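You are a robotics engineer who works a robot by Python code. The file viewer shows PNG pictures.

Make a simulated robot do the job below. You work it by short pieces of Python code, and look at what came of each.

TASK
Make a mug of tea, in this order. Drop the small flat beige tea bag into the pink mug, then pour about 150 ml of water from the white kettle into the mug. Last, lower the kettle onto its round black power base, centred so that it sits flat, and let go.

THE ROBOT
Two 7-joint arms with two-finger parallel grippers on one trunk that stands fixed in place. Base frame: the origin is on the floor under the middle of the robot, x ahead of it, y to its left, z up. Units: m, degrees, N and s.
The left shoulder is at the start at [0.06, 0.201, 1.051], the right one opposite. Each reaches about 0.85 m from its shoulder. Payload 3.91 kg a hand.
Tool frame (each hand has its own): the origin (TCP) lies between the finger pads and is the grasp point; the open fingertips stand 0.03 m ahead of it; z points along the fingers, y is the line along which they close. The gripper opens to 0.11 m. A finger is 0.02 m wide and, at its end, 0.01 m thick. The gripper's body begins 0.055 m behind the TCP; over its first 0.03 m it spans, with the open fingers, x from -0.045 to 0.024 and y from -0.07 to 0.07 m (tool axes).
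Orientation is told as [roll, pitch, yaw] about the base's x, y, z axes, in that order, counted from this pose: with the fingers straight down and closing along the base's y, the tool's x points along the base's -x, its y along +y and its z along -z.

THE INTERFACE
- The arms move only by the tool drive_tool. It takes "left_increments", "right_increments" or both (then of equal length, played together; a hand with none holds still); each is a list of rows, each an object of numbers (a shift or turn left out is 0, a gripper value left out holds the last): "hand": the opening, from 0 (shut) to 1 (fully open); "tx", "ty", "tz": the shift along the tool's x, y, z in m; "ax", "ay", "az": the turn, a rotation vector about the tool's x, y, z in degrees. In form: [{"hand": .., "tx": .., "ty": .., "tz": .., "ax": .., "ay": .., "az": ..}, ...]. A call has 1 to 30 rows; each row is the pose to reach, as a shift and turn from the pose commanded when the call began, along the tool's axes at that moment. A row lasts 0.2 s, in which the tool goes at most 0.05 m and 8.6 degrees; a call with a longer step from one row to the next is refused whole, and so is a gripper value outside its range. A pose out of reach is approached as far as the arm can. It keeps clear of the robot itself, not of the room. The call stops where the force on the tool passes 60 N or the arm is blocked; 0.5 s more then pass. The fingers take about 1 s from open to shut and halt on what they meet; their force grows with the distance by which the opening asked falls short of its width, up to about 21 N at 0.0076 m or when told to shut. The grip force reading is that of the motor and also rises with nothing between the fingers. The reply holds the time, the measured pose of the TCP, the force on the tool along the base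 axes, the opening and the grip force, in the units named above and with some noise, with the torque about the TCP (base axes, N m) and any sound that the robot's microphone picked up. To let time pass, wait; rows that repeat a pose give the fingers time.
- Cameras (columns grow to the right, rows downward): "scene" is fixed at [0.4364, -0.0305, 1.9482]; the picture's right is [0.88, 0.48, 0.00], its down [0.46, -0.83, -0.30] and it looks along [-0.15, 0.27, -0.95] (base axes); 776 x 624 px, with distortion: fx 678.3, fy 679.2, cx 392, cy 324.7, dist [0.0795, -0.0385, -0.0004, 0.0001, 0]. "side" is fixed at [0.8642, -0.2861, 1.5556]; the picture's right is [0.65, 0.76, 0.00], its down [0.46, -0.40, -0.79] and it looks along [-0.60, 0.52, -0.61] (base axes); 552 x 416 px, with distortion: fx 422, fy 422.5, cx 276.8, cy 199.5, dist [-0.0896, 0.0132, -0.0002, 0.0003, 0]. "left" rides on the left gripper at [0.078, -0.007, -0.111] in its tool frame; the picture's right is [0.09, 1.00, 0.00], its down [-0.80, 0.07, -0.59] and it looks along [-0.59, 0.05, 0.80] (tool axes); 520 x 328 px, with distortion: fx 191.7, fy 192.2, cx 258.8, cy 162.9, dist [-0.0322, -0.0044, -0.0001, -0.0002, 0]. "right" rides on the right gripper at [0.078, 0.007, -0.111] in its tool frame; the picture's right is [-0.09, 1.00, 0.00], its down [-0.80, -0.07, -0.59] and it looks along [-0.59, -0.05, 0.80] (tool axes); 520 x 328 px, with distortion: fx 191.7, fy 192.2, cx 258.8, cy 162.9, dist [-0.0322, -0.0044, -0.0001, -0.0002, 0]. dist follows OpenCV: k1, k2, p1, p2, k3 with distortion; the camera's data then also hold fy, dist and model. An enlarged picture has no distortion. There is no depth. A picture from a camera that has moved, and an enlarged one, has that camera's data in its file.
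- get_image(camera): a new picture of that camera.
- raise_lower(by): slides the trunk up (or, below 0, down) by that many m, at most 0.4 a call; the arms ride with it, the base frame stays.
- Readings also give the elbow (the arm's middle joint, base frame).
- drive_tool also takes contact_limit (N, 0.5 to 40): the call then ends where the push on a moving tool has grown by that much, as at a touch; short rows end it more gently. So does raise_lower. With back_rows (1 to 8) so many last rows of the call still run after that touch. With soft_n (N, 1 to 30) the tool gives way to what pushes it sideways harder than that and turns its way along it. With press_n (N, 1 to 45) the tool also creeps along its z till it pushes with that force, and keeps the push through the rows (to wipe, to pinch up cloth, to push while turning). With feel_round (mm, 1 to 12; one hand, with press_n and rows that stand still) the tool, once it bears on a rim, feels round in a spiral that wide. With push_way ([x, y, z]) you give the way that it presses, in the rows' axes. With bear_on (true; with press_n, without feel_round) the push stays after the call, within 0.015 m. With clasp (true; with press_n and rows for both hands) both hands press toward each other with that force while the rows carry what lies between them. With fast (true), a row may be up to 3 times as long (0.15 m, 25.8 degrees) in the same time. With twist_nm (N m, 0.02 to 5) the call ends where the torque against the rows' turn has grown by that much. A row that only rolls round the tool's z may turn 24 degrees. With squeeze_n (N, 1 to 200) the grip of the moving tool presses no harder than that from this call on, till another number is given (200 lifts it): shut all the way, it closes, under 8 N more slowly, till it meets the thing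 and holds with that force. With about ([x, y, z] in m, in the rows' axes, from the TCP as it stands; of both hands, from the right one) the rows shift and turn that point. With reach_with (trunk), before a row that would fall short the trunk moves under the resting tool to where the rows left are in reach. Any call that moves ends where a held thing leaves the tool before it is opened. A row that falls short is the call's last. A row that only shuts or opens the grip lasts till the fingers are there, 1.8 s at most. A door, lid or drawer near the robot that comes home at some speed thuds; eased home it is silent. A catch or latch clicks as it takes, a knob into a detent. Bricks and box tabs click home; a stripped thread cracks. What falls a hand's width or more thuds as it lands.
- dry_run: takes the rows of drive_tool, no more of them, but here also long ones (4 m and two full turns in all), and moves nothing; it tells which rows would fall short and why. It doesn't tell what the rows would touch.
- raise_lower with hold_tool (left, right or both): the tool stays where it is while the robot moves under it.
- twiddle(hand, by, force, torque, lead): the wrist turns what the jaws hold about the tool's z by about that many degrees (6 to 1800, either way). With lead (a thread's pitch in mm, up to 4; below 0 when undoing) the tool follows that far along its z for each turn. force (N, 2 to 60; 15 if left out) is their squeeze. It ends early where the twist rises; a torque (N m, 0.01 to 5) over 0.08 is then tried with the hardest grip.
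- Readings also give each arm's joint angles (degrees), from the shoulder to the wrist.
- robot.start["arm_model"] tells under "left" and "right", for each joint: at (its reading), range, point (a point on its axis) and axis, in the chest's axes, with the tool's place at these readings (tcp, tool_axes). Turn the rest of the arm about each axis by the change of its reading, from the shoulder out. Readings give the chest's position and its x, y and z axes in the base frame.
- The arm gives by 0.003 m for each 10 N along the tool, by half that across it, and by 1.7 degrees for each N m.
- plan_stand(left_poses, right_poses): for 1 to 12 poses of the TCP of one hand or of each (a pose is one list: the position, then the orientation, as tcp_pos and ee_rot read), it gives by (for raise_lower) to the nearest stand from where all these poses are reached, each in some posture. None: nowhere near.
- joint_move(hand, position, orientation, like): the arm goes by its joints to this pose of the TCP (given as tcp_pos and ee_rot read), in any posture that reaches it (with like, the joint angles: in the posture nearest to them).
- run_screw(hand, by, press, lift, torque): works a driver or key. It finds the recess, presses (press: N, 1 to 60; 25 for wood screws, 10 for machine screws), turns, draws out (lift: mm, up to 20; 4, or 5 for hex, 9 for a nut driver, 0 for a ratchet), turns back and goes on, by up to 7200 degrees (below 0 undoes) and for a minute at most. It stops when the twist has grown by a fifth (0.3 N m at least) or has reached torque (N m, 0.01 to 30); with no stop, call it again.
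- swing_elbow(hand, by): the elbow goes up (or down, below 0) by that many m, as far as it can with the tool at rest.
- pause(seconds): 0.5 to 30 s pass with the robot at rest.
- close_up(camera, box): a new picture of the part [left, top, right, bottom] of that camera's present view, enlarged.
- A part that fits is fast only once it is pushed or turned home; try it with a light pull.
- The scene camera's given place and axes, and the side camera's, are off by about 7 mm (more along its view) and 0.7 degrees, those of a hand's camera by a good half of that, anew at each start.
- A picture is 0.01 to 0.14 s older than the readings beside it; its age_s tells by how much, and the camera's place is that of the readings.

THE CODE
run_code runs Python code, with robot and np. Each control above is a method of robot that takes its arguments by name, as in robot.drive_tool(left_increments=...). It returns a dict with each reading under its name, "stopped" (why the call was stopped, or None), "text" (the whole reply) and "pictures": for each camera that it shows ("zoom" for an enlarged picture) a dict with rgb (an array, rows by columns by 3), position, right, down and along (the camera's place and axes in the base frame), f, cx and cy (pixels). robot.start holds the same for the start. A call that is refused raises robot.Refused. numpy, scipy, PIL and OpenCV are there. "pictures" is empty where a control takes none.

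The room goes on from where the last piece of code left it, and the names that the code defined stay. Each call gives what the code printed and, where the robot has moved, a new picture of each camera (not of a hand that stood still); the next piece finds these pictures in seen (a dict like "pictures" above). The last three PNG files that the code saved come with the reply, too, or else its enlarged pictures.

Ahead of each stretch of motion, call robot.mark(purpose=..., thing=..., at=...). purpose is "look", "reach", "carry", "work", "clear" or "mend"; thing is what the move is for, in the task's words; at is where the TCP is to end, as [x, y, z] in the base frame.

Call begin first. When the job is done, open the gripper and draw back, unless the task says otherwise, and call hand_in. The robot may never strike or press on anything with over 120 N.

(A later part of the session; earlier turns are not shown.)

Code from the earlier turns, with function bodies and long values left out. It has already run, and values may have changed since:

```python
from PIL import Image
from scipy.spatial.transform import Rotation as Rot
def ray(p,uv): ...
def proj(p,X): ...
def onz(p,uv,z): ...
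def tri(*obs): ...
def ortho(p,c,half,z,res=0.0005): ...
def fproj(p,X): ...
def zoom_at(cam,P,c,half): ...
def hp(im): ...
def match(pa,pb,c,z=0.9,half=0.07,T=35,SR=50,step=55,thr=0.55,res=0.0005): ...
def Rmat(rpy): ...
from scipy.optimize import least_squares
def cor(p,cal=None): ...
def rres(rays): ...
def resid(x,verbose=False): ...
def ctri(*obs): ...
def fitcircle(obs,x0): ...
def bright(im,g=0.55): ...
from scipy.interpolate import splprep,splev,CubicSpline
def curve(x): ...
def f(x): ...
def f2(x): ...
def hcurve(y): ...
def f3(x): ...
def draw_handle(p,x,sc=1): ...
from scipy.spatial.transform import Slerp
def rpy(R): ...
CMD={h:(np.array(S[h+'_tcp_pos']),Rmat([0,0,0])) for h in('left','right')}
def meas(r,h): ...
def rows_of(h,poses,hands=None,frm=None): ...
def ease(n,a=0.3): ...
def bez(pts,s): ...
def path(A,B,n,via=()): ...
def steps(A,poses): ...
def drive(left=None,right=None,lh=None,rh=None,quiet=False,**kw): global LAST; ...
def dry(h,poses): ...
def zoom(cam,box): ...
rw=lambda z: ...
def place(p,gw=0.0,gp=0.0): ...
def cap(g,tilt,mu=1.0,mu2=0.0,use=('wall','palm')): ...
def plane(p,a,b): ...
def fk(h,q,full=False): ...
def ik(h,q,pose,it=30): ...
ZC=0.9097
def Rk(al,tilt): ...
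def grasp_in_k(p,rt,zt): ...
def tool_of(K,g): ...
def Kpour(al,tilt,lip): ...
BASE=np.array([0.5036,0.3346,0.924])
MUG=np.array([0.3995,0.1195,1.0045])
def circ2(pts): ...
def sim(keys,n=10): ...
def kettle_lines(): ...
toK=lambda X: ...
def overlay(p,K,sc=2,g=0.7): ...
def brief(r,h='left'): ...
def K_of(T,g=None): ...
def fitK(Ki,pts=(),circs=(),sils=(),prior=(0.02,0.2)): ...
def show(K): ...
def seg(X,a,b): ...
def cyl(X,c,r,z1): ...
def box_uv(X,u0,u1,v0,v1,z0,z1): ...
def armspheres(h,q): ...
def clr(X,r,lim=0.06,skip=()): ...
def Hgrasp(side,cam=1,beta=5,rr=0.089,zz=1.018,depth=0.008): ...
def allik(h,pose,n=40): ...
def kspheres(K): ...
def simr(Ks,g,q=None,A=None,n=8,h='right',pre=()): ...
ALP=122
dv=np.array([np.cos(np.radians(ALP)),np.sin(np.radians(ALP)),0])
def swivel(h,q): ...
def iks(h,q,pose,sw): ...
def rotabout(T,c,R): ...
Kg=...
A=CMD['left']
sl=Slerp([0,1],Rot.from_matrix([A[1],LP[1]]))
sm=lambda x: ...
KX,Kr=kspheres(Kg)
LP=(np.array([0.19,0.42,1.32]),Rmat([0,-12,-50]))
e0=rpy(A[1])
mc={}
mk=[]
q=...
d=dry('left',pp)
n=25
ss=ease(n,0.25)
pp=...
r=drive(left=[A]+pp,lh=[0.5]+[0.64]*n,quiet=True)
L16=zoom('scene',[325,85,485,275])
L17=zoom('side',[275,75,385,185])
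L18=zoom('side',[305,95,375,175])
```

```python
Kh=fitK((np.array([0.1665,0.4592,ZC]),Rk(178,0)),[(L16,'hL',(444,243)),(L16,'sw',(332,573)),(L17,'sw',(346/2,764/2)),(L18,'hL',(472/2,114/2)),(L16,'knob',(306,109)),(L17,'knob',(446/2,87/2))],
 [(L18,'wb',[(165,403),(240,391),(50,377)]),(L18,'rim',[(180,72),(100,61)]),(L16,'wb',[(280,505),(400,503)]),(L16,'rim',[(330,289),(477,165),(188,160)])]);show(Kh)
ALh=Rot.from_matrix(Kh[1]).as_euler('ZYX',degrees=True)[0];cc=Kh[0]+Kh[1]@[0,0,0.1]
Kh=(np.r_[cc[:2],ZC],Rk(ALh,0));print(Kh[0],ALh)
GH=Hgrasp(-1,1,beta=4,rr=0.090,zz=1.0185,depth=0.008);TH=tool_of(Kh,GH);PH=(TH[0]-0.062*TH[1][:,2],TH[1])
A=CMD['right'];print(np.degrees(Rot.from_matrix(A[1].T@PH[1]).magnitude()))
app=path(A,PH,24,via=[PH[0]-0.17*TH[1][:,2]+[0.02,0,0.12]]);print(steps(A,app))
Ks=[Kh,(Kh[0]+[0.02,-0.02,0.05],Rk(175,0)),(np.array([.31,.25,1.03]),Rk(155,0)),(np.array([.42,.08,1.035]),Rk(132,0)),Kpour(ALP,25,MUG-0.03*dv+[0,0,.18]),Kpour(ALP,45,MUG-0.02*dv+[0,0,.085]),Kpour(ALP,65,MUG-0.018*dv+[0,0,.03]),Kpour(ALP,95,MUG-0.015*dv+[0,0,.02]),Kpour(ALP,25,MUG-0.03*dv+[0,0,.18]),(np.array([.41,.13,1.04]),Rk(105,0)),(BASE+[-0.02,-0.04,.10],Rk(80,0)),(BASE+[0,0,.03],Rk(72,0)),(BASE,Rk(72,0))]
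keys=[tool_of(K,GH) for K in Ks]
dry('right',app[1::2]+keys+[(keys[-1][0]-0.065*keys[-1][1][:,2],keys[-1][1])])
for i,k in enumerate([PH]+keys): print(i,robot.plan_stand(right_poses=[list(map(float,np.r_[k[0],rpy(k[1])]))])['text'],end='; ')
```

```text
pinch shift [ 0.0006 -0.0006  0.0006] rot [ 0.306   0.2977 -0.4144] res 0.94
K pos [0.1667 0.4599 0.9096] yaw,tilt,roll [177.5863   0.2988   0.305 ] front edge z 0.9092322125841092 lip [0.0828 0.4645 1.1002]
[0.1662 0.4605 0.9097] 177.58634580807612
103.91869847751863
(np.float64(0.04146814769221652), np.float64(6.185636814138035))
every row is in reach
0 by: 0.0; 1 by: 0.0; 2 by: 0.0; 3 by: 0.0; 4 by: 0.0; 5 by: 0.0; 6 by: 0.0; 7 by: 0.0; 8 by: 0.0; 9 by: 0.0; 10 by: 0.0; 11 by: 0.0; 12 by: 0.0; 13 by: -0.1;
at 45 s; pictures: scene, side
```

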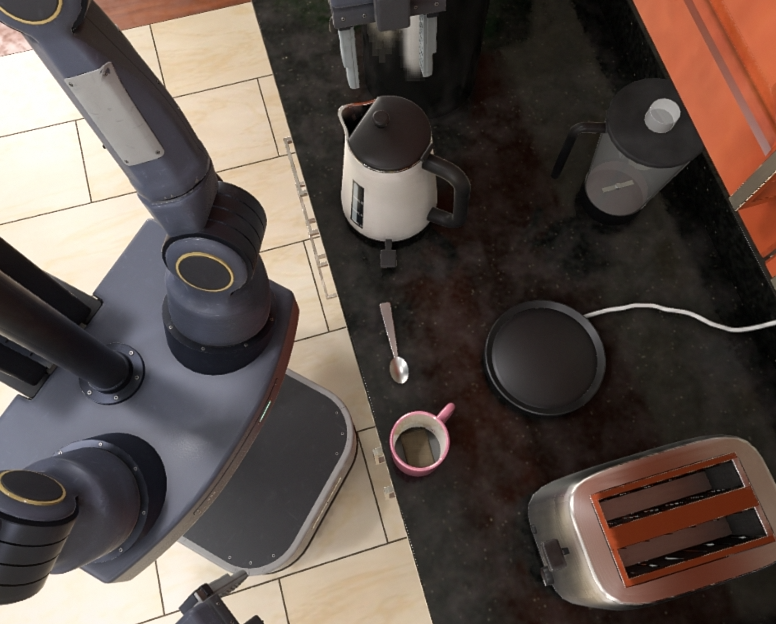

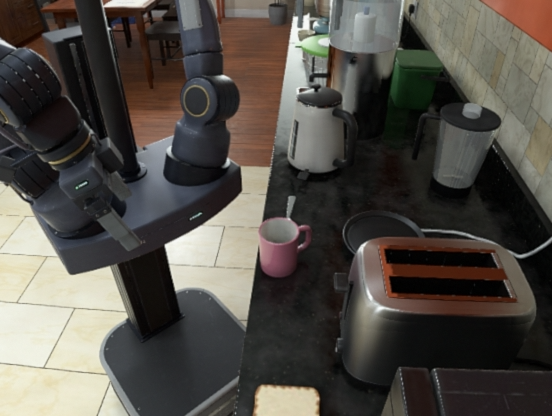

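```python
PH2=(PH[0]-0.025*TH[1][:,2]+[0.005,0,0.02],TH[1])
q1,e=iks('right',np.array([-45,80,15,85,-35,-50,88.]),PH2,27);print(q1,e)
q0=np.array(LAST['right_joint angles']);KX,Kr=kspheres(Kh)
for s in np.linspace(0,1,11):
    q=q0+s*(q1-q0);T=fk('right',q);X,rr=armspheres('right',q)
    tips=T[0]+np.array([[0,y,0.03] for y in(-.06,.06)])@T[1].T
    print(np.round(T[0],3),clr(np.vstack([X,tips]),np.r_[rr,.012,.012],0.09),round(seg(T[0][None],A[0],PH2[0])[0],3),round((np.linalg.norm(tips[:,None]-KX,axis=2)-Kr).min(),3))
print(rpy(PH2[1]))
```

```text
[-47.0283  77.1109  14.5032  96.8159 -33.9679 -56.4521  84.5255] 1.992693722565536e-10
[ 0.359 -0.152  1.183] {} 0.004 0.521
[ 0.405 -0.111  1.167] {} 0.052 0.481
[ 0.442 -0.059  1.153] {} 0.098 0.441
[0.467 0.001 1.14 ] {} 0.134 0.4
[0.479 0.066 1.127] {'toast': 0.051} 0.158 0.359
[0.475 0.134 1.114] {'toast': 0.023} 0.167 0.298
[0.456 0.201 1.101] {'toast': 0.045, 'mug': 0.072} 0.161 0.236
[0.423 0.261 1.087] {'mug': 0.052, 'base': 0.089} 0.14 0.175
[0.376 0.313 1.072] {'mug': 0.049, 'base': 0.069} 0.105 0.117
[0.32  0.353 1.056] {'mug': 0.05, 'ctr': 0.072} 0.057 0.067
[0.258 0.378 1.039] {'mug': 0.066, 'ctr': 0.056} 0.0 0.033
[90.      4.     -2.4137]
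at 45 s; pictures: none, as the robot has not moved
```

```python
def trace(poses,sw=26,q=None,h='right',every=2,Ks=None):
    q=np.array(LAST[h+'_joint angles'] if q is None else q,float)
    for i,ps in enumerate(poses):
        q,e=iks(h,q,ps,sw)
        if i%every==every-1:
            X,rr=armspheres(h,q);tips=ps[0]+np.array([[0,y,0.03] for y in(-.055,.055)])@ps[1].T
            print(i,np.round(q),round(e,3),np.round(ps[0],2),clr(np.vstack([X,tips]),np.r_[rr,.012,.012],0.08),clr(*kspheres(Ks[i]),0.05) if Ks else '')
    return q
app=path(A,PH,24,via=[PH[0]-0.16*TH[1][:,2]+[0.02,0,0.10]])
trace(app)
```

```text
1 [-36.  -1. -21. 113.  -3.  62. -55.] 0.0 [ 0.36 -0.14  1.18] {} 
3 [ 15.   2.  34. 114.  -1.  60. -48.] 0.0 [ 0.35 -0.11  1.17] {} 
5 [ -3.   8.  25. 116.   5.  54. -37.] 0.0 [ 0.33 -0.04  1.16] {} 
7 [-13.  16.  22. 117.  13.  43. -28.] 0.0 [0.32 0.04 1.15] {} 
9 [-21.  26.  21. 117.  28.  31. -29.] 0.0 [0.3  0.12 1.13] {'mug': 0.063} 
11 [-28.  37.  19. 115.  57.  23. -47.] 0.0 [0.29 0.18 1.11] {'mug': 0.071} 
13 [-34.  47.  17. 112.  97.  24. -77.] 0.0 [0.28 0.25 1.09] {'mug': 0.076} 
15 [-39.  58.  15. 107. 123.  33. -94.] 0.0 [0.27 0.3  1.07] {} 
17 [-44.  69.  14. 101. 137.  44. -97.] 0.0 [0.26 0.35 1.05] {'mug': 0.062, 'ctr': 0.066} 
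19 [-48.  77.  14.  95. 144.  52. -96.] 0.0 [0.26 0.39 1.03] {'mug': 0.065, 'ctr': 0.05} 
21 [-50.  81.  14.  91. 147.  55. -95.] 0.0 [0.25 0.4  1.02] {'mug': 0.074, 'ctr': 0.038} 
23 [-50.  82.  14.  91. 147.  56. -94.] 0.0 [0.25 0.4  1.02] {'mug': 0.076, 'ctr': 0.036}
at 45 s; pictures: none, as the robot has not moved
```

```python
PH2=(PH[0]-0.015*TH[1][:,2]+[0,0,0.025],TH[1])
q1,e=iks('right',np.array([-45,80,15,85,-35,-50,88.]),PH2,26)
app=[];q=q0.copy();n=22
for s in ease(n):
    p=bez([A[0],PH2[0]-0.16*TH[1][:,2]+[0.02,0,0.085],PH2[0]],s);w=q0[4:]+s*(q1[4:]-q0[4:]);qa=q0[:4]+s*(q1[:4]-q0[:4])
    f_=lambda x:np.r_[fk('right',np.r_[x,w])[0]-p,0.0003*(swivel('right',np.r_[x,w])-26),1e-5*(x-qa)]
    q=np.r_[least_squares(f_,q[:4]).x,w];app.append((p,fk('right',q)[1]))
app=[(p,Rot.from_matrix(R).as_matrix()) for p,R in app];app[-1]=PH2
print(steps(A,app));q=q0.copy()
for i,ps in enumerate(app):
    q,e=ik('right',q,ps)
    if i%2:
        X,rr=armspheres('right',q);tips=ps[0]+np.array([[0,y,0.03] for y in(-.05,.05)])@ps[1].T
        print(np.round(q),round(swivel('right',q)),clr(np.vstack([X,tips]),np.r_[rr,.012,.012],0.09))
dry('right',app[1::2]+keys)
```

```text
(np.float64(0.04475603303506757), np.float64(9.952750999923632))
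[ -1.  -1.  14. 113.  -3.  61. -56.] 25 {}
[ -5.  -0.  18. 117.  -5.  55. -48.] 25 {}
[-11.   4.  24. 122.  -5.  42. -35.] 23 {}
[-19.  13.  26. 124.  -7.  26. -18.] 24 {}
[-29.  24.  24. 123.  -6.  11.  -4.] 24 {'mug': 0.081}
[-32.  37.  26. 120.  -0.  -4.   3.] 28 {'mug': 0.089}
[-29.  52.  35. 115.   2. -18.   9.] 38 {}
[-23.  71.  45. 109.  -3. -28.  14.] 55 {}
[-18.  90.  53. 101. -15. -31.  20.] 74 {'mug': 0.08, 'ctr': 0.08}
[-16. 101.  59.  96. -25. -30.  24.] 85 {'mug': 0.051, 'ctr': 0.064}
[-15. 103.  60.  95. -27. -30.  25.] 88 {'mug': 0.045, 'ctr': 0.061}
every row is in reach
at 45 s; pictures: scene, side
```

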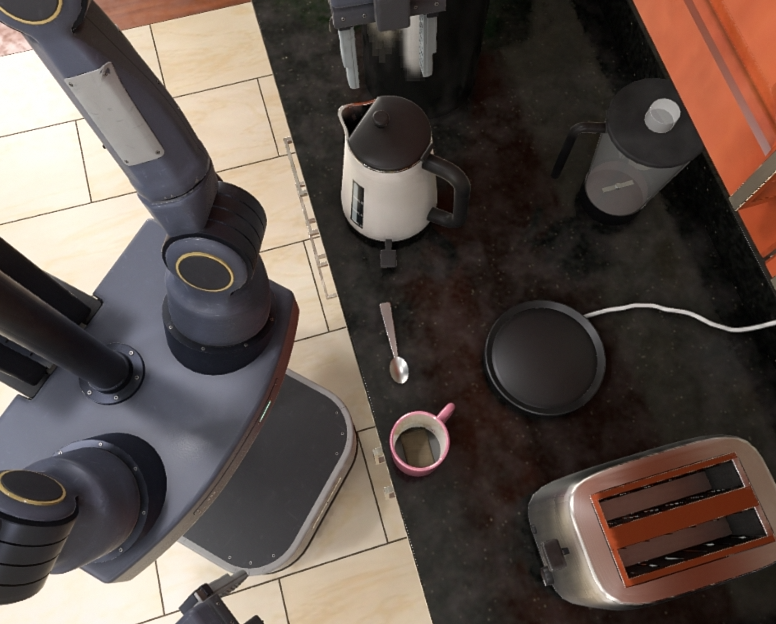

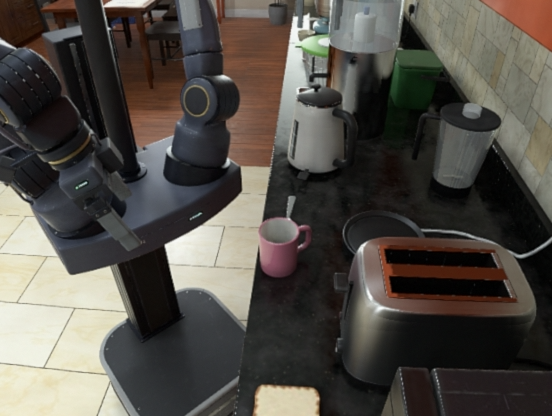

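```python
app=[];q=q0.copy();n=26
for s in ease(n,0.27):
    p=bez([A[0],PH2[0]-0.16*TH[1][:,2]+[0.02,0,0.085],PH2[0]],s);w=q0[4:]+s*(q1[4:]-q0[4:]);qa=q0[:4]+s*(q1[:4]-q0[:4])
    f_=lambda x:np.r_[fk('right',np.r_[x,w])[0]-p,0.0003*(swivel('right',np.r_[x,w])-26),1e-5*(x-qa)]
    q=np.r_[least_squares(f_,q[:4]).x,w];app.append((p,Rot.from_matrix(fk('right',q)[1]).as_matrix()))
app[-1]=PH2;print(steps(A,app))
robot.mark(purpose='reach',thing='white kettle',at=TH[0].tolist())
r=drive(right=app,rh=list(1-0.5*ease(n)),squeeze_n=200,quiet=True);brief(r,'right');print(r['right_elbow'],swivel('right',r['right_joint angles']),PH2[0])
R1=zoom('right',[110,0,410,210]);overlay(R1,Kh).save('g.png')
```

```text
(np.float64(0.03691153641319322), np.float64(8.108345312055699))
t 50.1 stop None pos [0.2508, 0.3869, 1.045] rot [89.6, 4.1, -2.4] F [0.6, 0.2, 0.9] mean None T [-0.03, -0.02, -0.03] open 0.0556 0.1 q [-14.9, 103.3, 60.1, 96.6, -24.8, -30.0, 22.6] []
[0.379, -0.0972, 1.0952] 88.11190632428266 [0.2532 0.3878 1.0435]
at 50 s; pictures: scene, right, side, g.png
```

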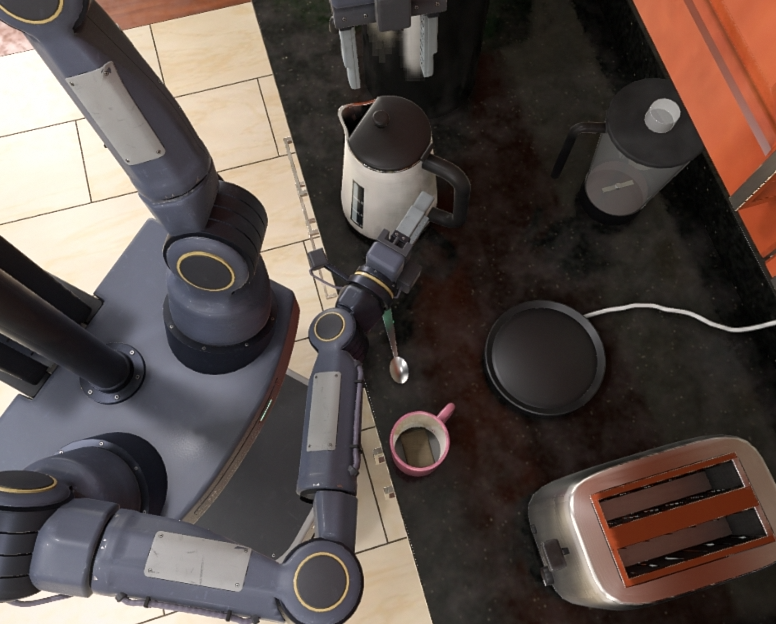

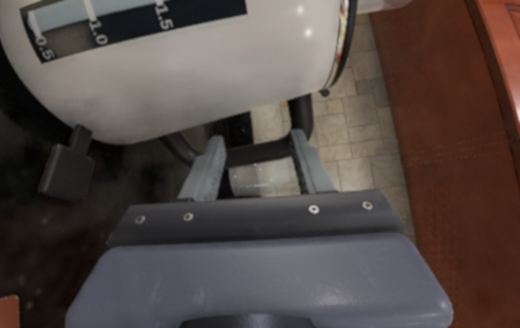

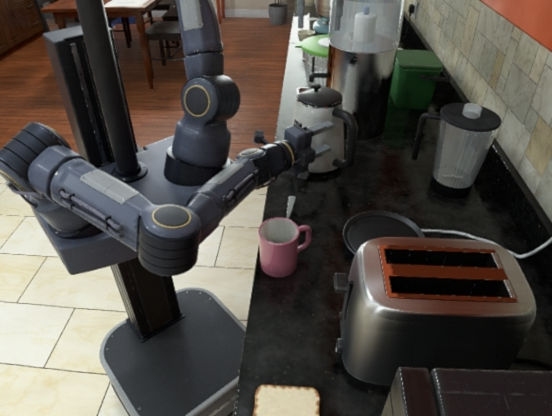

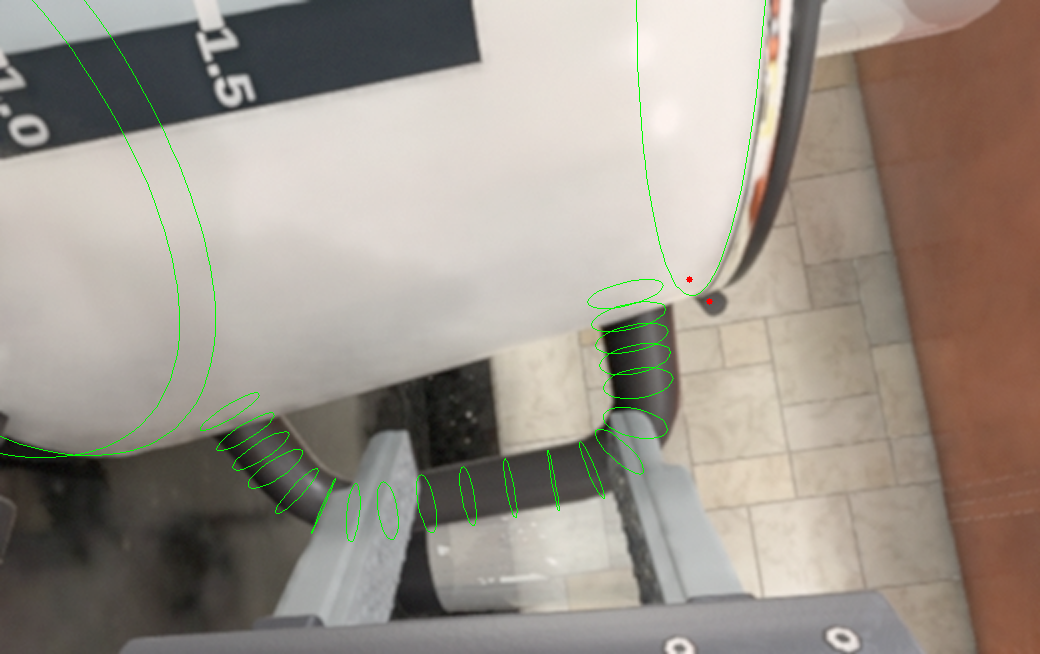

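```python
qn=np.array(LAST['right_joint angles'])
_=simr(Ks,GH,q=qn,n=10,pre=[PH]);print()
q2,e=iks('right',qn,CMD['right'],55);print(fk('right',q2,True)[2][3])
_=simr(Ks,GH,q=q2,n=10,pre=[PH])
```

```text
[-15. 109.  61.  91. -31. -27.  24.] 0.0 elb [ 0.37 -0.08  1.07] wr [0.25 0.2  1.02] {'mug': 0.03, 'ctr': 0.036} 
[-25. 113.  66.  76. -33. -22.  26.] 0.0 elb [ 0.34 -0.03  1.06] wr [0.25 0.26 1.02] {'mug': 0.025, 'ctr': 0.036} {'ctr': -0.001}
[-23. 103.  63.  83. -22. -26.  24.] 0.0 elb [ 0.36 -0.05  1.12] wr [0.26 0.24 1.07] {'mug': 0.054} {}
[  6.  77.  62. 117.  -8. -41.  22.] 0.0 elb [ 0.39 -0.26  1.2 ] wr [0.31 0.03 1.14] {} {}
[ 36.  64.  65. 128.  -9. -45.  25.] 0.0 elb [ 0.31 -0.42  1.22] wr [ 0.33 -0.12  1.14] {} {'mug': 0.029}
[ 43.  46.  64. 126.  -9. -41.  16.] 0.0 elb [ 0.24 -0.44  1.31] wr [ 0.35 -0.17  1.18] {} {}
[ 34.  46.  54. 129. -14. -50.   1.] 0.0 elb [ 0.26 -0.41  1.31] wr [ 0.34 -0.15  1.15] {} {}
[ 23.  43.  46. 131.  -9. -57. -15.] 0.0 elb [ 0.27 -0.37  1.34] wr [ 0.32 -0.13  1.16] {} {'mug': 0.028}
[ -2.  35.  41. 131.  12. -62. -44.] 0.0 elb [ 0.25 -0.29  1.4 ] wr [ 0.28 -0.05  1.2 ] {} {'mug': 0.018}
[ 42.  45.  64. 126. -10. -41.  16.] 0.0 elb [ 0.24 -0.44  1.31] wr [ 0.35 -0.17  1.18] {} {}
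[   6.   70.   61.  132.   11. -101.   21.] 0.0 elb [ 0.38 -0.28  1.24] wr [ 0.24 -0.01  1.15] {} {}
[ -29.   89.   57.   82.   20. -115.   19.] 0.0 elb [ 0.36 -0.05  1.2 ] wr [0.27 0.24 1.13] {} {}
[ -38.  101.   54.   59.   19. -113.   22.] 0.0 elb [0.32 0.01 1.15] wr [0.29 0.31 1.06] {'mug': 0.059} {'base': 0.022}
[ -38.  104.   53.   57.   19. -113.   24.] 0.0 elb [0.32 0.02 1.13] wr [0.29 0.31 1.03] {'mug': 0.045, 'base': 0.031, 'ctr': 0.05} {'base': -0.008, 'ctr': 0.013}

[ 0.3511 -0.0497  1.2222]
[-31.  91.  37.  91. -38. -43.  62.] 0.0 elb [ 0.35 -0.03  1.2 ] wr [0.25 0.2  1.02] {'mug': 0.059, 'ctr': 0.036} 
[-38.  96.  39.  76. -39. -36.  66.] 0.0 elb [0.32 0.01 1.18] wr [0.25 0.26 1.02] {'ctr': 0.036} {'ctr': -0.001}
[-36.  87.  39.  83. -31. -37.  63.] 0.0 elb [ 0.33 -0.02  1.23] wr [0.26 0.24 1.07] {} {}
[-12.  58.  36. 117. -20. -48.  60.] 0.0 elb [ 0.34 -0.21  1.33] wr [0.31 0.03 1.14] {} {}
[ 11.  41.  32. 128. -23. -54.  66.] 0.0 elb [ 0.28 -0.33  1.37] wr [ 0.33 -0.12  1.14] {} {'mug': 0.029}
[ 13.  28.  25. 126. -24. -49.  52.] 0.0 elb [ 0.21 -0.34  1.41] wr [ 0.35 -0.17  1.18] {} {}
[  6.  33.  18. 129. -22. -57.  30.] 0.0 elb [ 0.24 -0.32  1.4 ] wr [ 0.34 -0.15  1.15] {} {}
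[ -4.  33.  14. 131. -14. -61.   8.] 0.0 elb [ 0.24 -0.29  1.41] wr [ 0.32 -0.13  1.16] {} {'mug': 0.028}
[-26.  28.  12. 131.   8. -59. -27.] 0.0 elb [ 0.2  -0.24  1.45] wr [ 0.28 -0.05  1.2 ] {} {'mug': 0.018}
[ 13.  28.  25. 126. -24. -49.  53.] 0.0 elb [ 0.21 -0.34  1.41] wr [ 0.35 -0.17  1.18] {} {}
[-14.  50.  36. 132.  24. -92.  49.] 0.0 elb [ 0.31 -0.22  1.37] wr [ 0.24 -0.01  1.15] {} {}
[ -40.   77.   36.   82.   44. -106.   34.] 0.0 elb [ 0.31 -0.03  1.28] wr [0.27 0.24 1.13] {} {}
[ -46.   93.   34.   59.   44. -107.   33.] 0.0 elb [0.29 0.03 1.21] wr [0.29 0.31 1.06] {'mug': 0.059} {'base': 0.022}
[ -46.   97.   33.   57.   44. -106.   35.] 0.0 elb [0.29 0.04 1.19] wr [0.29 0.31 1.03] {'mug': 0.045, 'base': 0.031, 'ctr': 0.05} {'base': -0.008, 'ctr': 0.013}
at 50 s; pictures: none, as the robot has not moved
```

```python
r=robot.swing_elbow(hand='right',by=0.12);LAST=r;brief(r,'right');print(r['right_elbow'])
m=meas(r,'right');off=CMD['right'][0]-m[0];print('offset',off)
if np.linalg.norm(off)<0.005 and not r['stopped']:
    THc=(TH[0]+[off[0]*0.8+0.0005,0,0],TH[1])
    pp=path(CMD['right'],THc,12,via=[THc[0]-0.066*TH[1][:,2],THc[0]-0.045*TH[1][:,2]])
    r=drive(right=pp,contact_limit=3,quiet=True);brief(r,'right');print(Kh[1].T@(meas(r,'right')[0]-Kh[0])+[0,0,ZC])
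    R2=zoom('right',[110,0,410,210]);overlay(R2,Kh).save('g.png')
    R3=zoom('side',[295,95,385,185]);overlay(R3,Kh).save('h2.png')
```

```text
t 51.4 stop None pos [0.2505, 0.3856, 1.0454] rot [89.8, 4.1, -2.4] F [-0.4, -0.1, -0.1] mean None T [0.0, 0.04, -0.02] open 0.0556 0.1 q [-29.9, 85.7, 38.4, 96.4, -34.5, -42.8, 59.7] []
[0.3535, -0.0522, 1.2237]
offset [ 0.0027  0.0022 -0.0019]
t 56.4 stop None pos [0.2579, 0.4628, 1.0189] rot [89.7, 4.1, -2.4] F [-0.3, 0.5, 0.7] mean None T [0.04, 0.0, 0.01] open 0.0556 0.1 q [-37.0, 95.6, 40.7, 76.9, -38.7, -35.6, 64.0] []
[-0.0915 -0.0062  1.0189]
at 56 s; pictures: scene, right, side, g.png, h2.png
```

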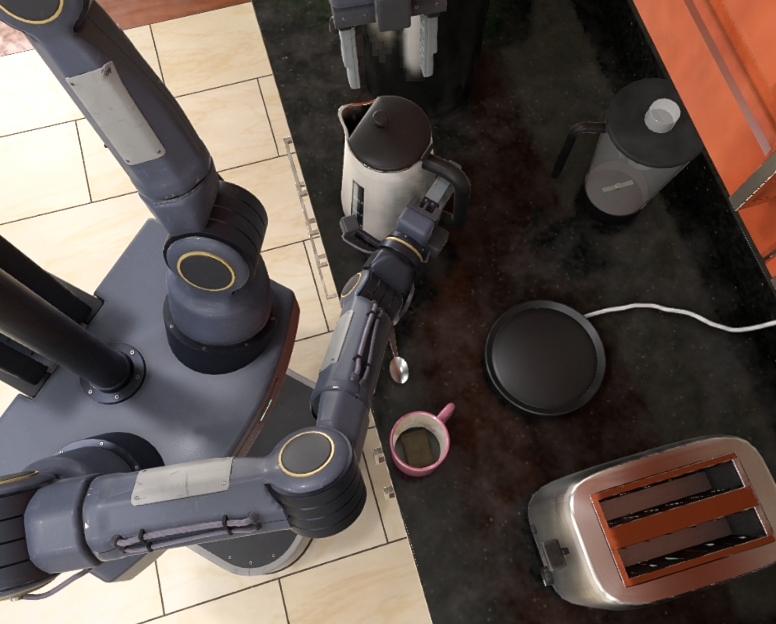

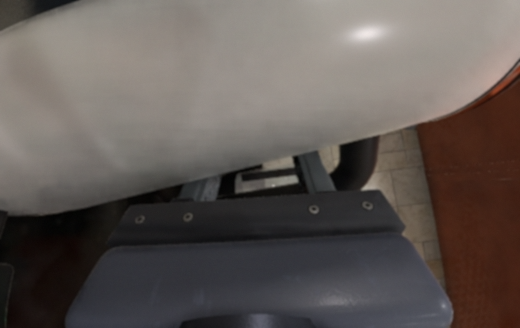

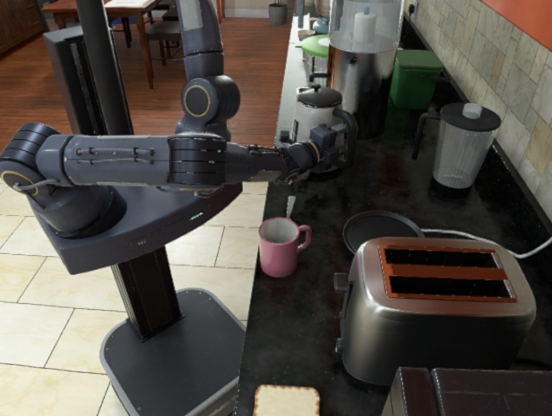

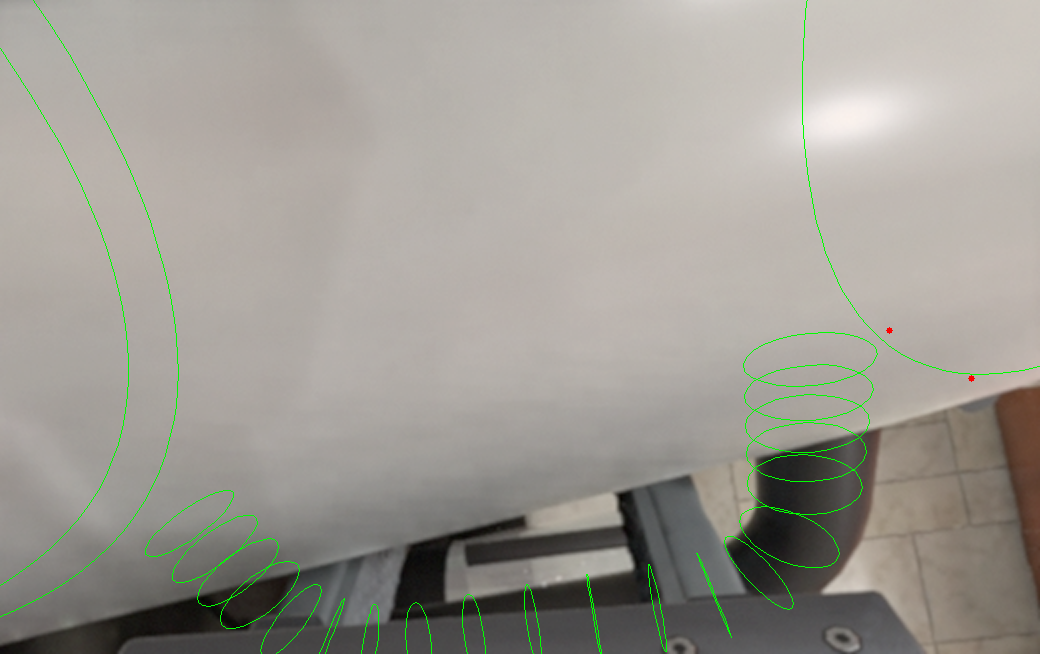

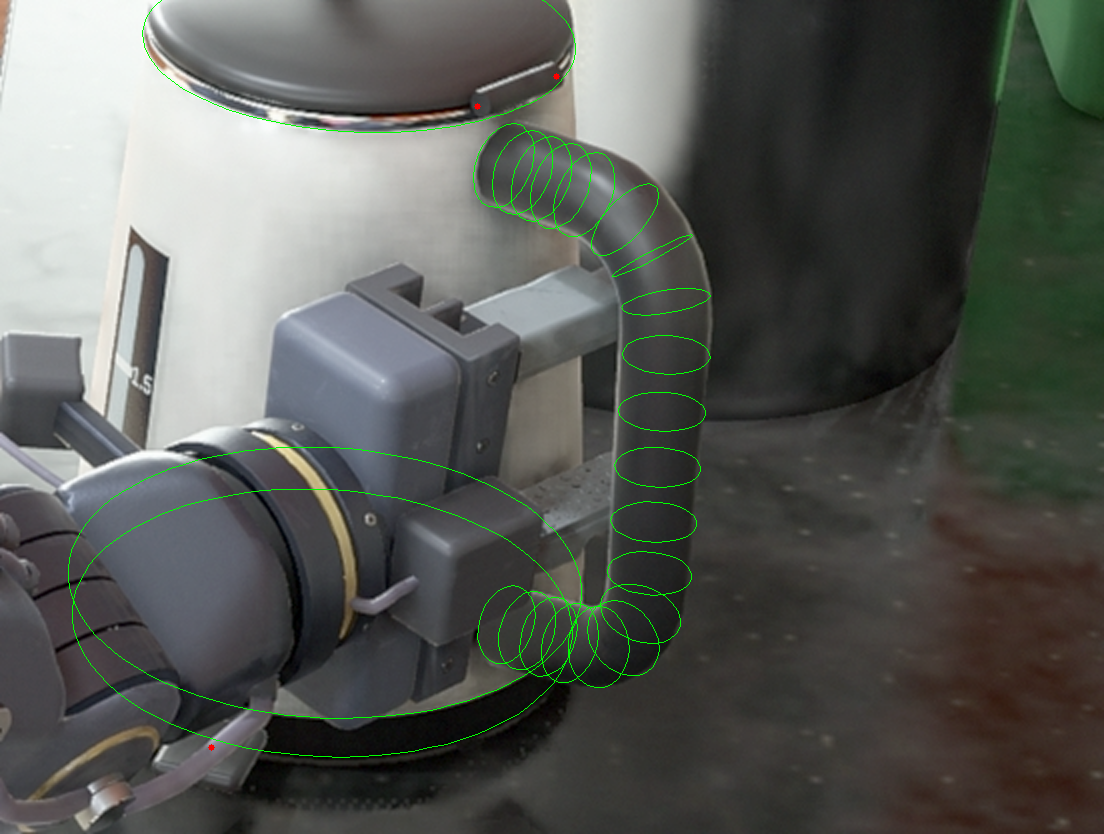

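```python
TH2=(THc[0]+0.002*Kh[1][:,0]+0.003*TH[1][:,2],TH[1])
pp=path(THc,TH2,4)+[TH2]*4
r=drive(right=pp,rh=[0.57,0.64,0.69,0.73,0.77,0.82,1,1],quiet=True);brief(r,'right');print(Kh[1].T@(meas(r,'right')[0]-Kh[0])+[0,0,ZC])
GRM=meas(r,'right')
R4=zoom('right',[110,0,410,210]);overlay(R4,Kh).save('g.png')
R5=zoom('side',[295,95,385,185]);overlay(R5,Kh).save('h2.png')
R6=zoom('left',[260,20,360,110]);Image.fromarray(bright(R6['rgb'],.6)).resize((1040,654),Image.LANCZOS).save('h1.png')
```

```text
t 68.1 stop None pos [0.2564, 0.4654, 1.0196] rot [89.8, 3.8, -2.3] F [2.4, -3.2, 0.3] mean [2.35, -2.77, 0.76] T [-0.16, -0.17, 0.05] open 0.0814 0.1 q [-37.3, 95.7, 40.7, 76.5, -38.6, -35.5, 63.8] []
[-0.0899 -0.0087  1.0196]
at 69 s; pictures: scene, right, side, g.png, h2.png, h1.png
```

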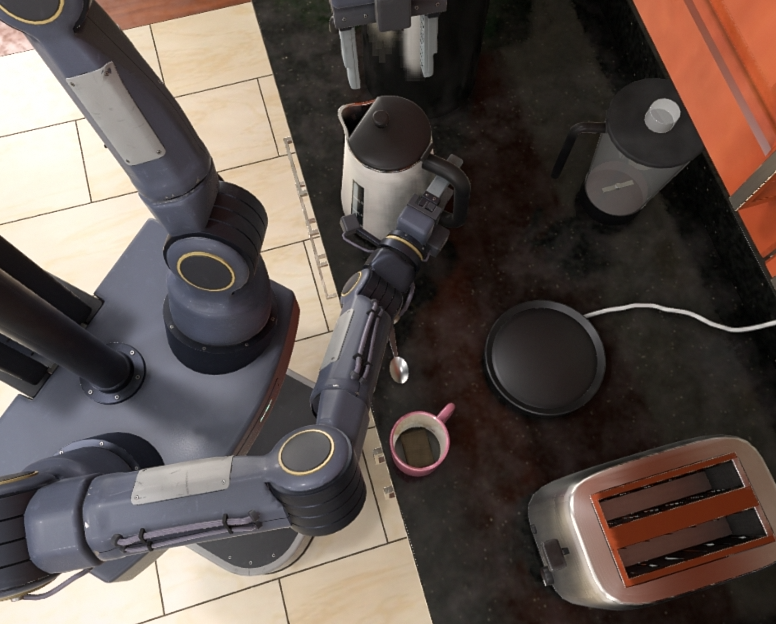

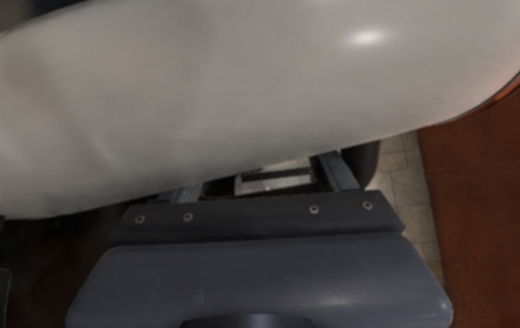

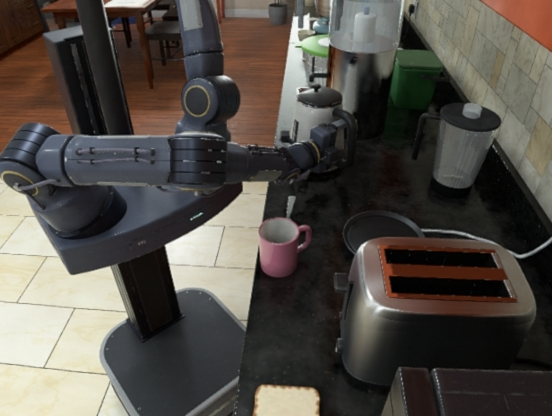

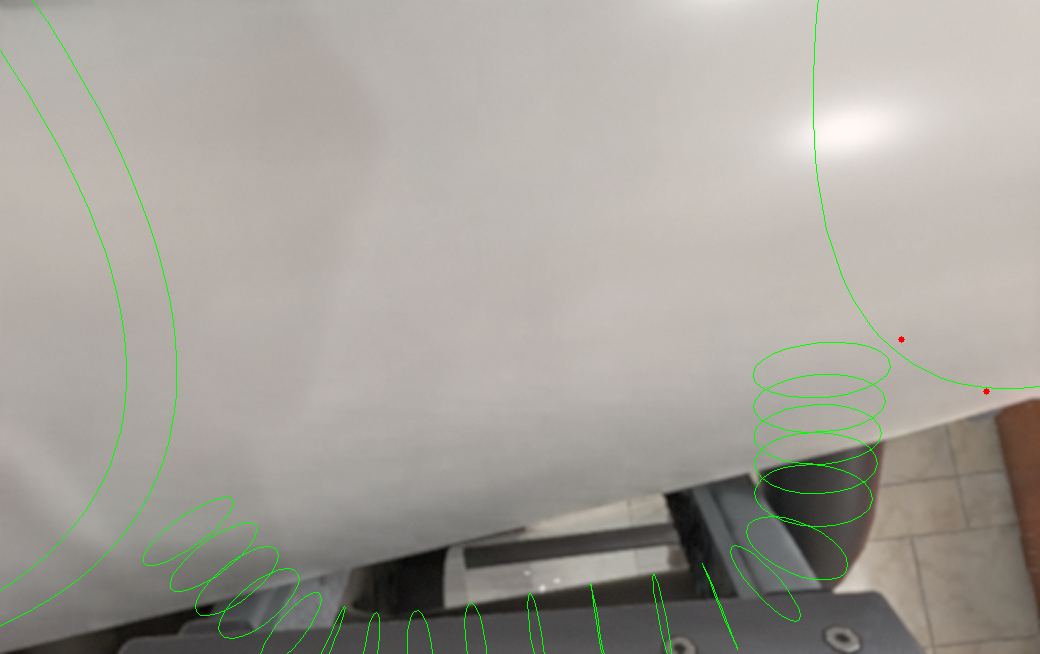

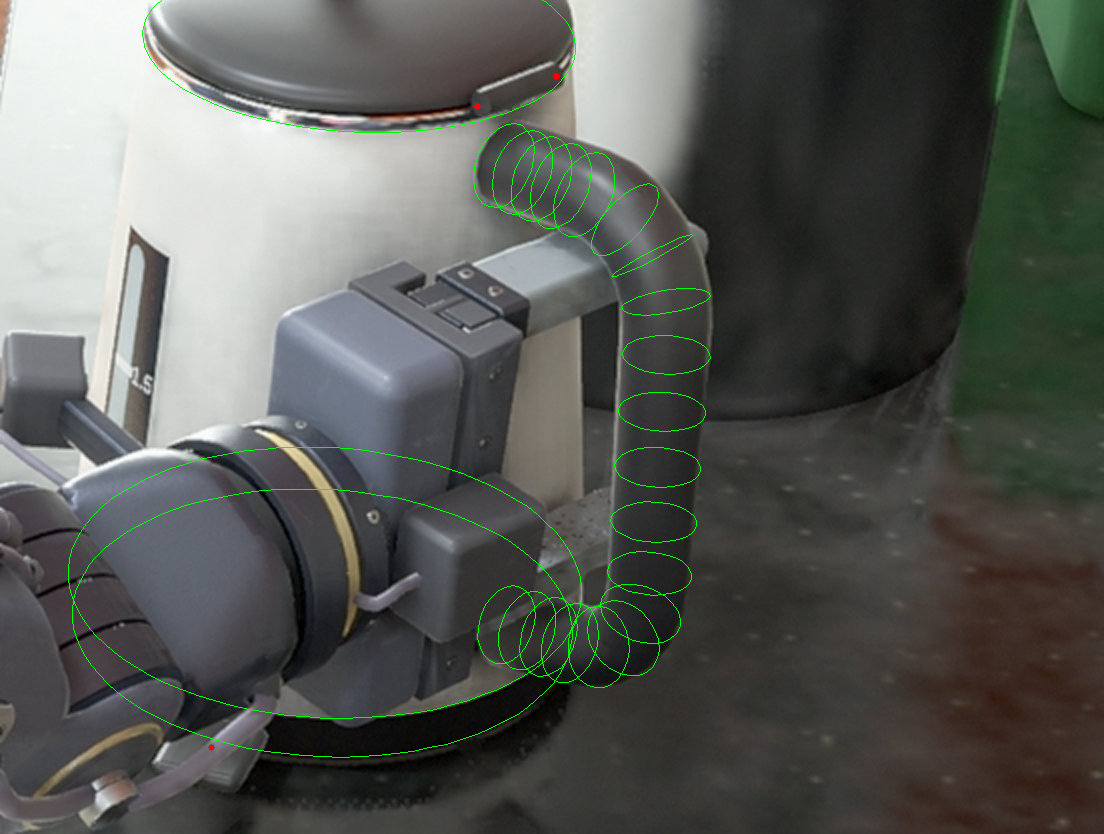

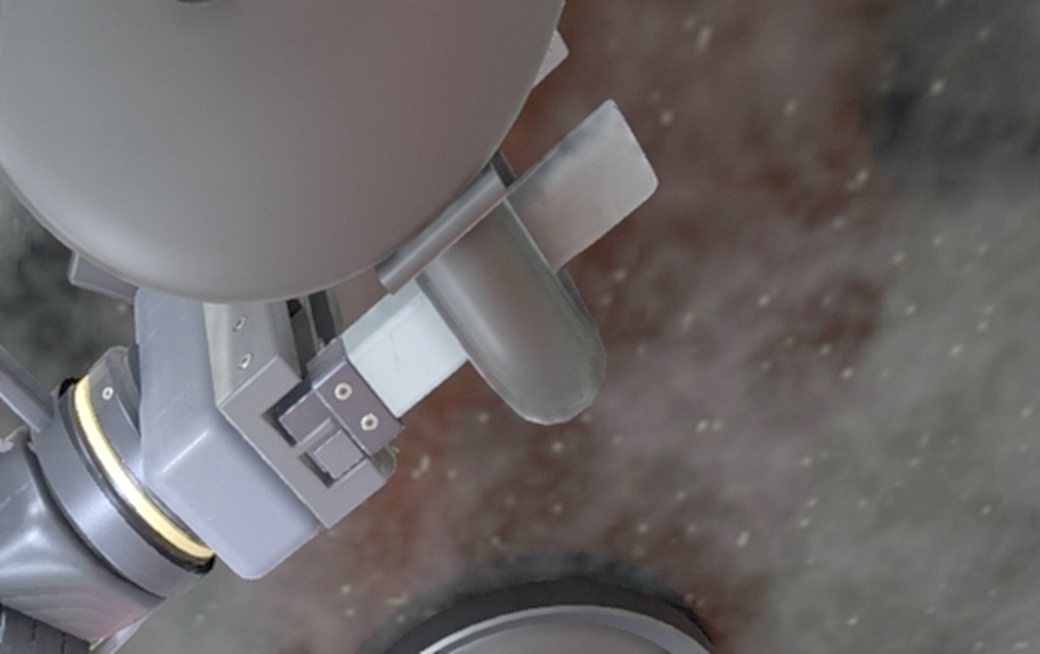

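```python
GK=(Kh[1].T@(GRM[0]-Kh[0]),Kh[1].T@GRM[1])
robot.mark(purpose='carry',thing='white kettle',at=tool_of(Ks[5],GK)[0].tolist())
A=CMD['right'];Lf=(A[0]+[0,0,0.03],Rot.from_rotvec(-np.radians(3)*Kh[1][:,1]).as_matrix()@A[1])
r=drive(right=path(A,Lf,8)+[Lf]*3,quiet=True);brief(r,'right');print(Lf[0],rpy(Lf[1]))
Kn=K_of(meas(r,'right'));show(Kn)
R7=zoom('scene',[325,75,485,275]);overlay(R7,Kn,1).save('h1.png')
R8=zoom('side',[275,65,385,185]);overlay(R8,Kn,2).save('h2.png')
R9=zoom('left',[220,0,370,110]);overlay(R9,Kn,2).save('g.png')
```

```text
t 71.4 stop None pos [0.2548, 0.4654, 1.0478] rot [90.1, 5.4, -2.2] F [-0.5, 0.2, -12.8] mean [0.1, -0.16, -12.57] T [0.05, -0.88, -0.01] open 0.0815 0.0 q [-37.5, 92.6, 42.1, 78.3, -35.5, -34.3, 63.6] []
[0.2573 0.4678 1.0485] [90.      7.     -2.4137]
K pos [0.1616 0.4611 0.9404] yaw,tilt,roll [177.6664  -1.6006  -0.2956] front edge z 0.9425616722104951 lip [0.084  0.4632 1.1337]
at 72 s; pictures: scene, right, side, h1.png, h2.png, g.png
```

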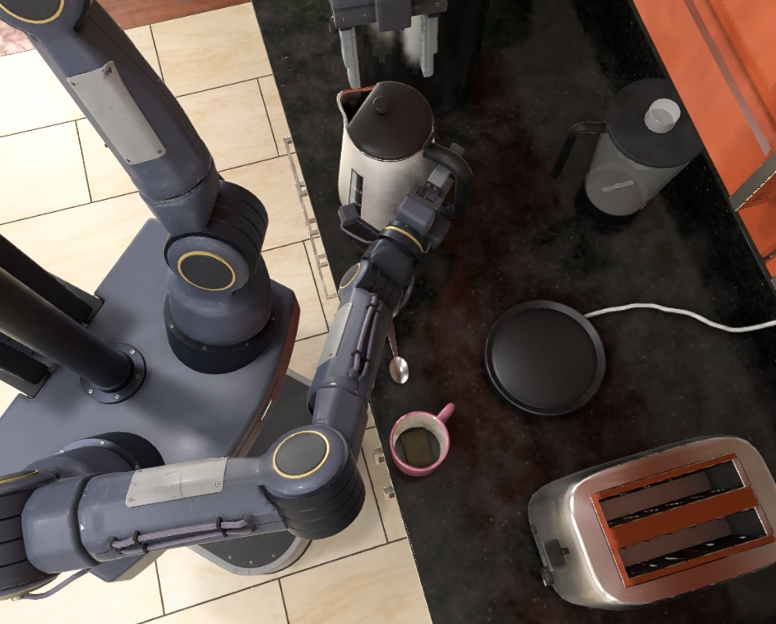

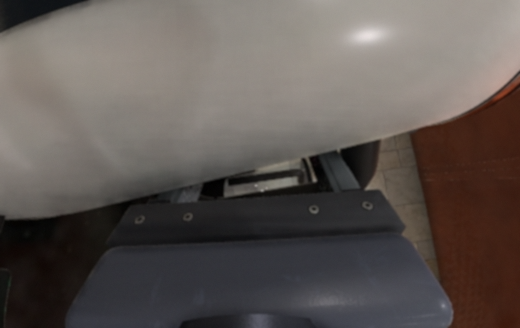

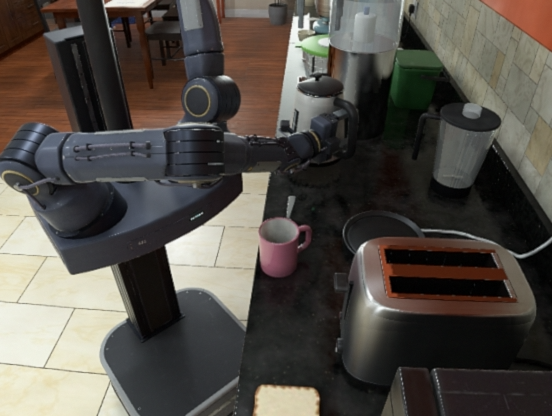

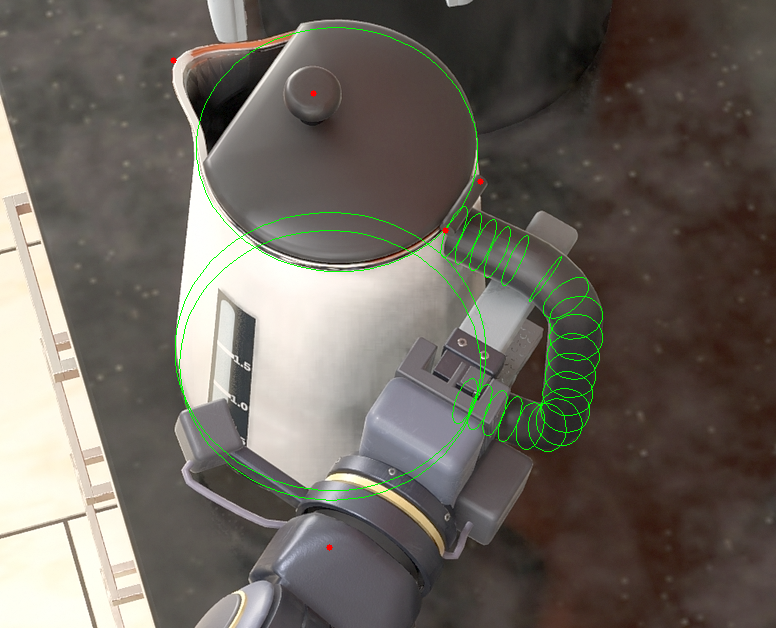

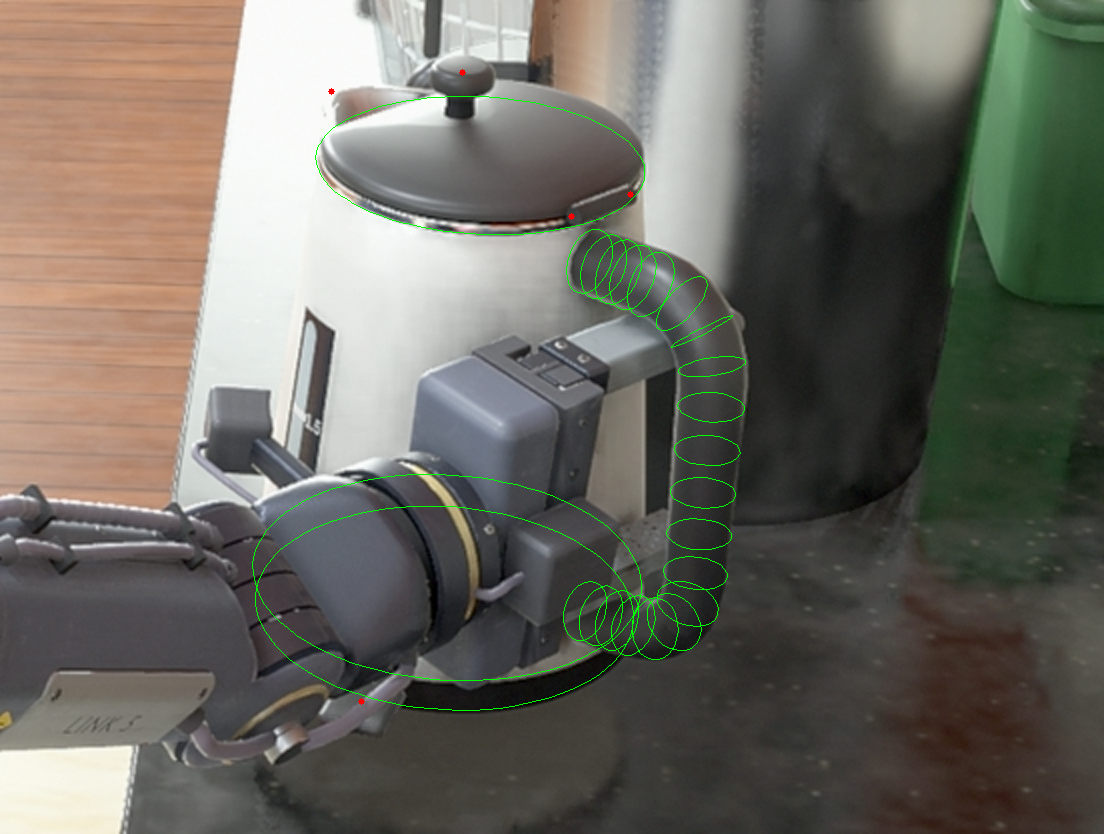

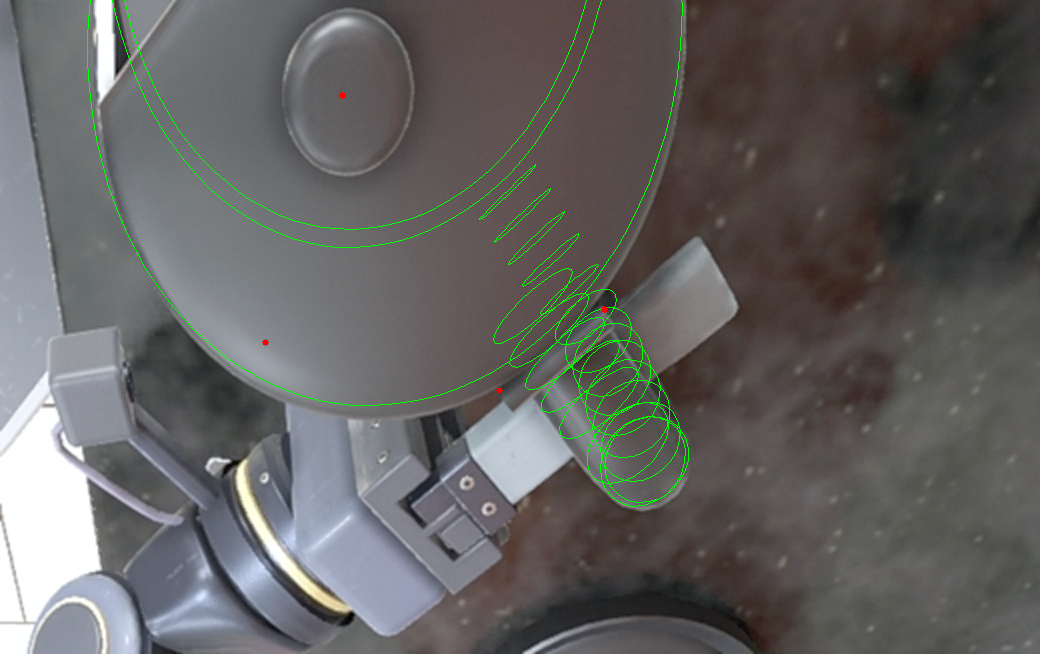

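```python
gx=np.arange(-0.085,0.085,0.001)+.0005;gz=np.arange(0.017,0.191,0.001)+.0005
X_,Y_,Z_=np.meshgrid(gx,gx,gz,indexing='ij');an=np.abs(np.arctan2(Y_,X_))
rin=0.0755-(Z_-0.016)*0.104+0.021*np.exp(-(an/0.33)**2)*np.clip((Z_-0.145)/0.046,0,1)**1.5
mk_=np.hypot(X_,Y_)<rin;VX=X_[mk_];VZ=Z_[mk_];del X_,Y_,Z_,rin,an
def hgt(t): t=np.radians(t);return VZ*np.cos(t)-VX*np.sin(t),0.191*np.cos(t)-0.0783*np.sin(t)
def keep(t):
    h,l=hgt(t);zz=np.linspace(.1,.191,50);xx=0.0755-(zz-0.016)*0.104+0.021*np.clip((zz-0.145)/0.046,0,1)**1.5
    crest=(zz*np.cos(np.radians(t))-xx*np.sin(np.radians(t))).max();return (h<l).sum()/1000,(h<crest).sum()/1000
for t in range(30,86,5): print(t,keep(t))
def Kspline(keys,ss):
    Y=np.array(keys,float);d=np.linalg.norm(np.diff(Y*[1,1,1,.002,.002],axis=0),axis=1);t=np.r_[0,np.cumsum(d)]/d.sum()
    return [(y[:3],Rk(y[3],y[4])) for y in CubicSpline(t,Y,bc_type='natural')(ss)]
def kk(K): e=Rot.from_matrix(K[1]).as_euler('ZYX',degrees=True);return [*K[0],e[0]%360,e[1]]
def Kcmd(K,comp=1.4):
    T=tool_of(K,GK);return (T[0]+[0,0,0.001],Rot.from_rotvec(-np.radians(comp)*K[1][:,1]).as_matrix()@T[1])
def blend(poses,first,ss):
    dp=CMD['right'][0]-first[0];dr=Rot.from_matrix(CMD['right'][1]@first[1].T).as_rotvec()
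    return [(p+(1-s)*dp,Rot.from_rotvec((1-s)*dr).as_matrix()@R) for (p,R),s in zip(poses,ss)]
```

```text
30 (np.float64(1911.018), np.float64(1911.018))
35 (np.float64(1785.146), np.float64(1785.146))
40 (np.float64(1635.234), np.float64(1635.234))
45 (np.float64(1449.242), np.float64(1449.242))
50 (np.float64(1220.756), np.float64(1220.756))
55 (np.float64(968.452), np.float64(968.452))
60 (np.float64(735.042), np.float64(735.042))
65 (np.float64(527.654), np.float64(541.058))
70 (np.float64(349.568), np.float64(389.546))
75 (np.float64(202.582), np.float64(270.478))
80 (np.float64(89.166), np.float64(175.924))
85 (np.float64(17.734), np.float64(101.486))
at 72 s; pictures: none, as the robot has not moved
```

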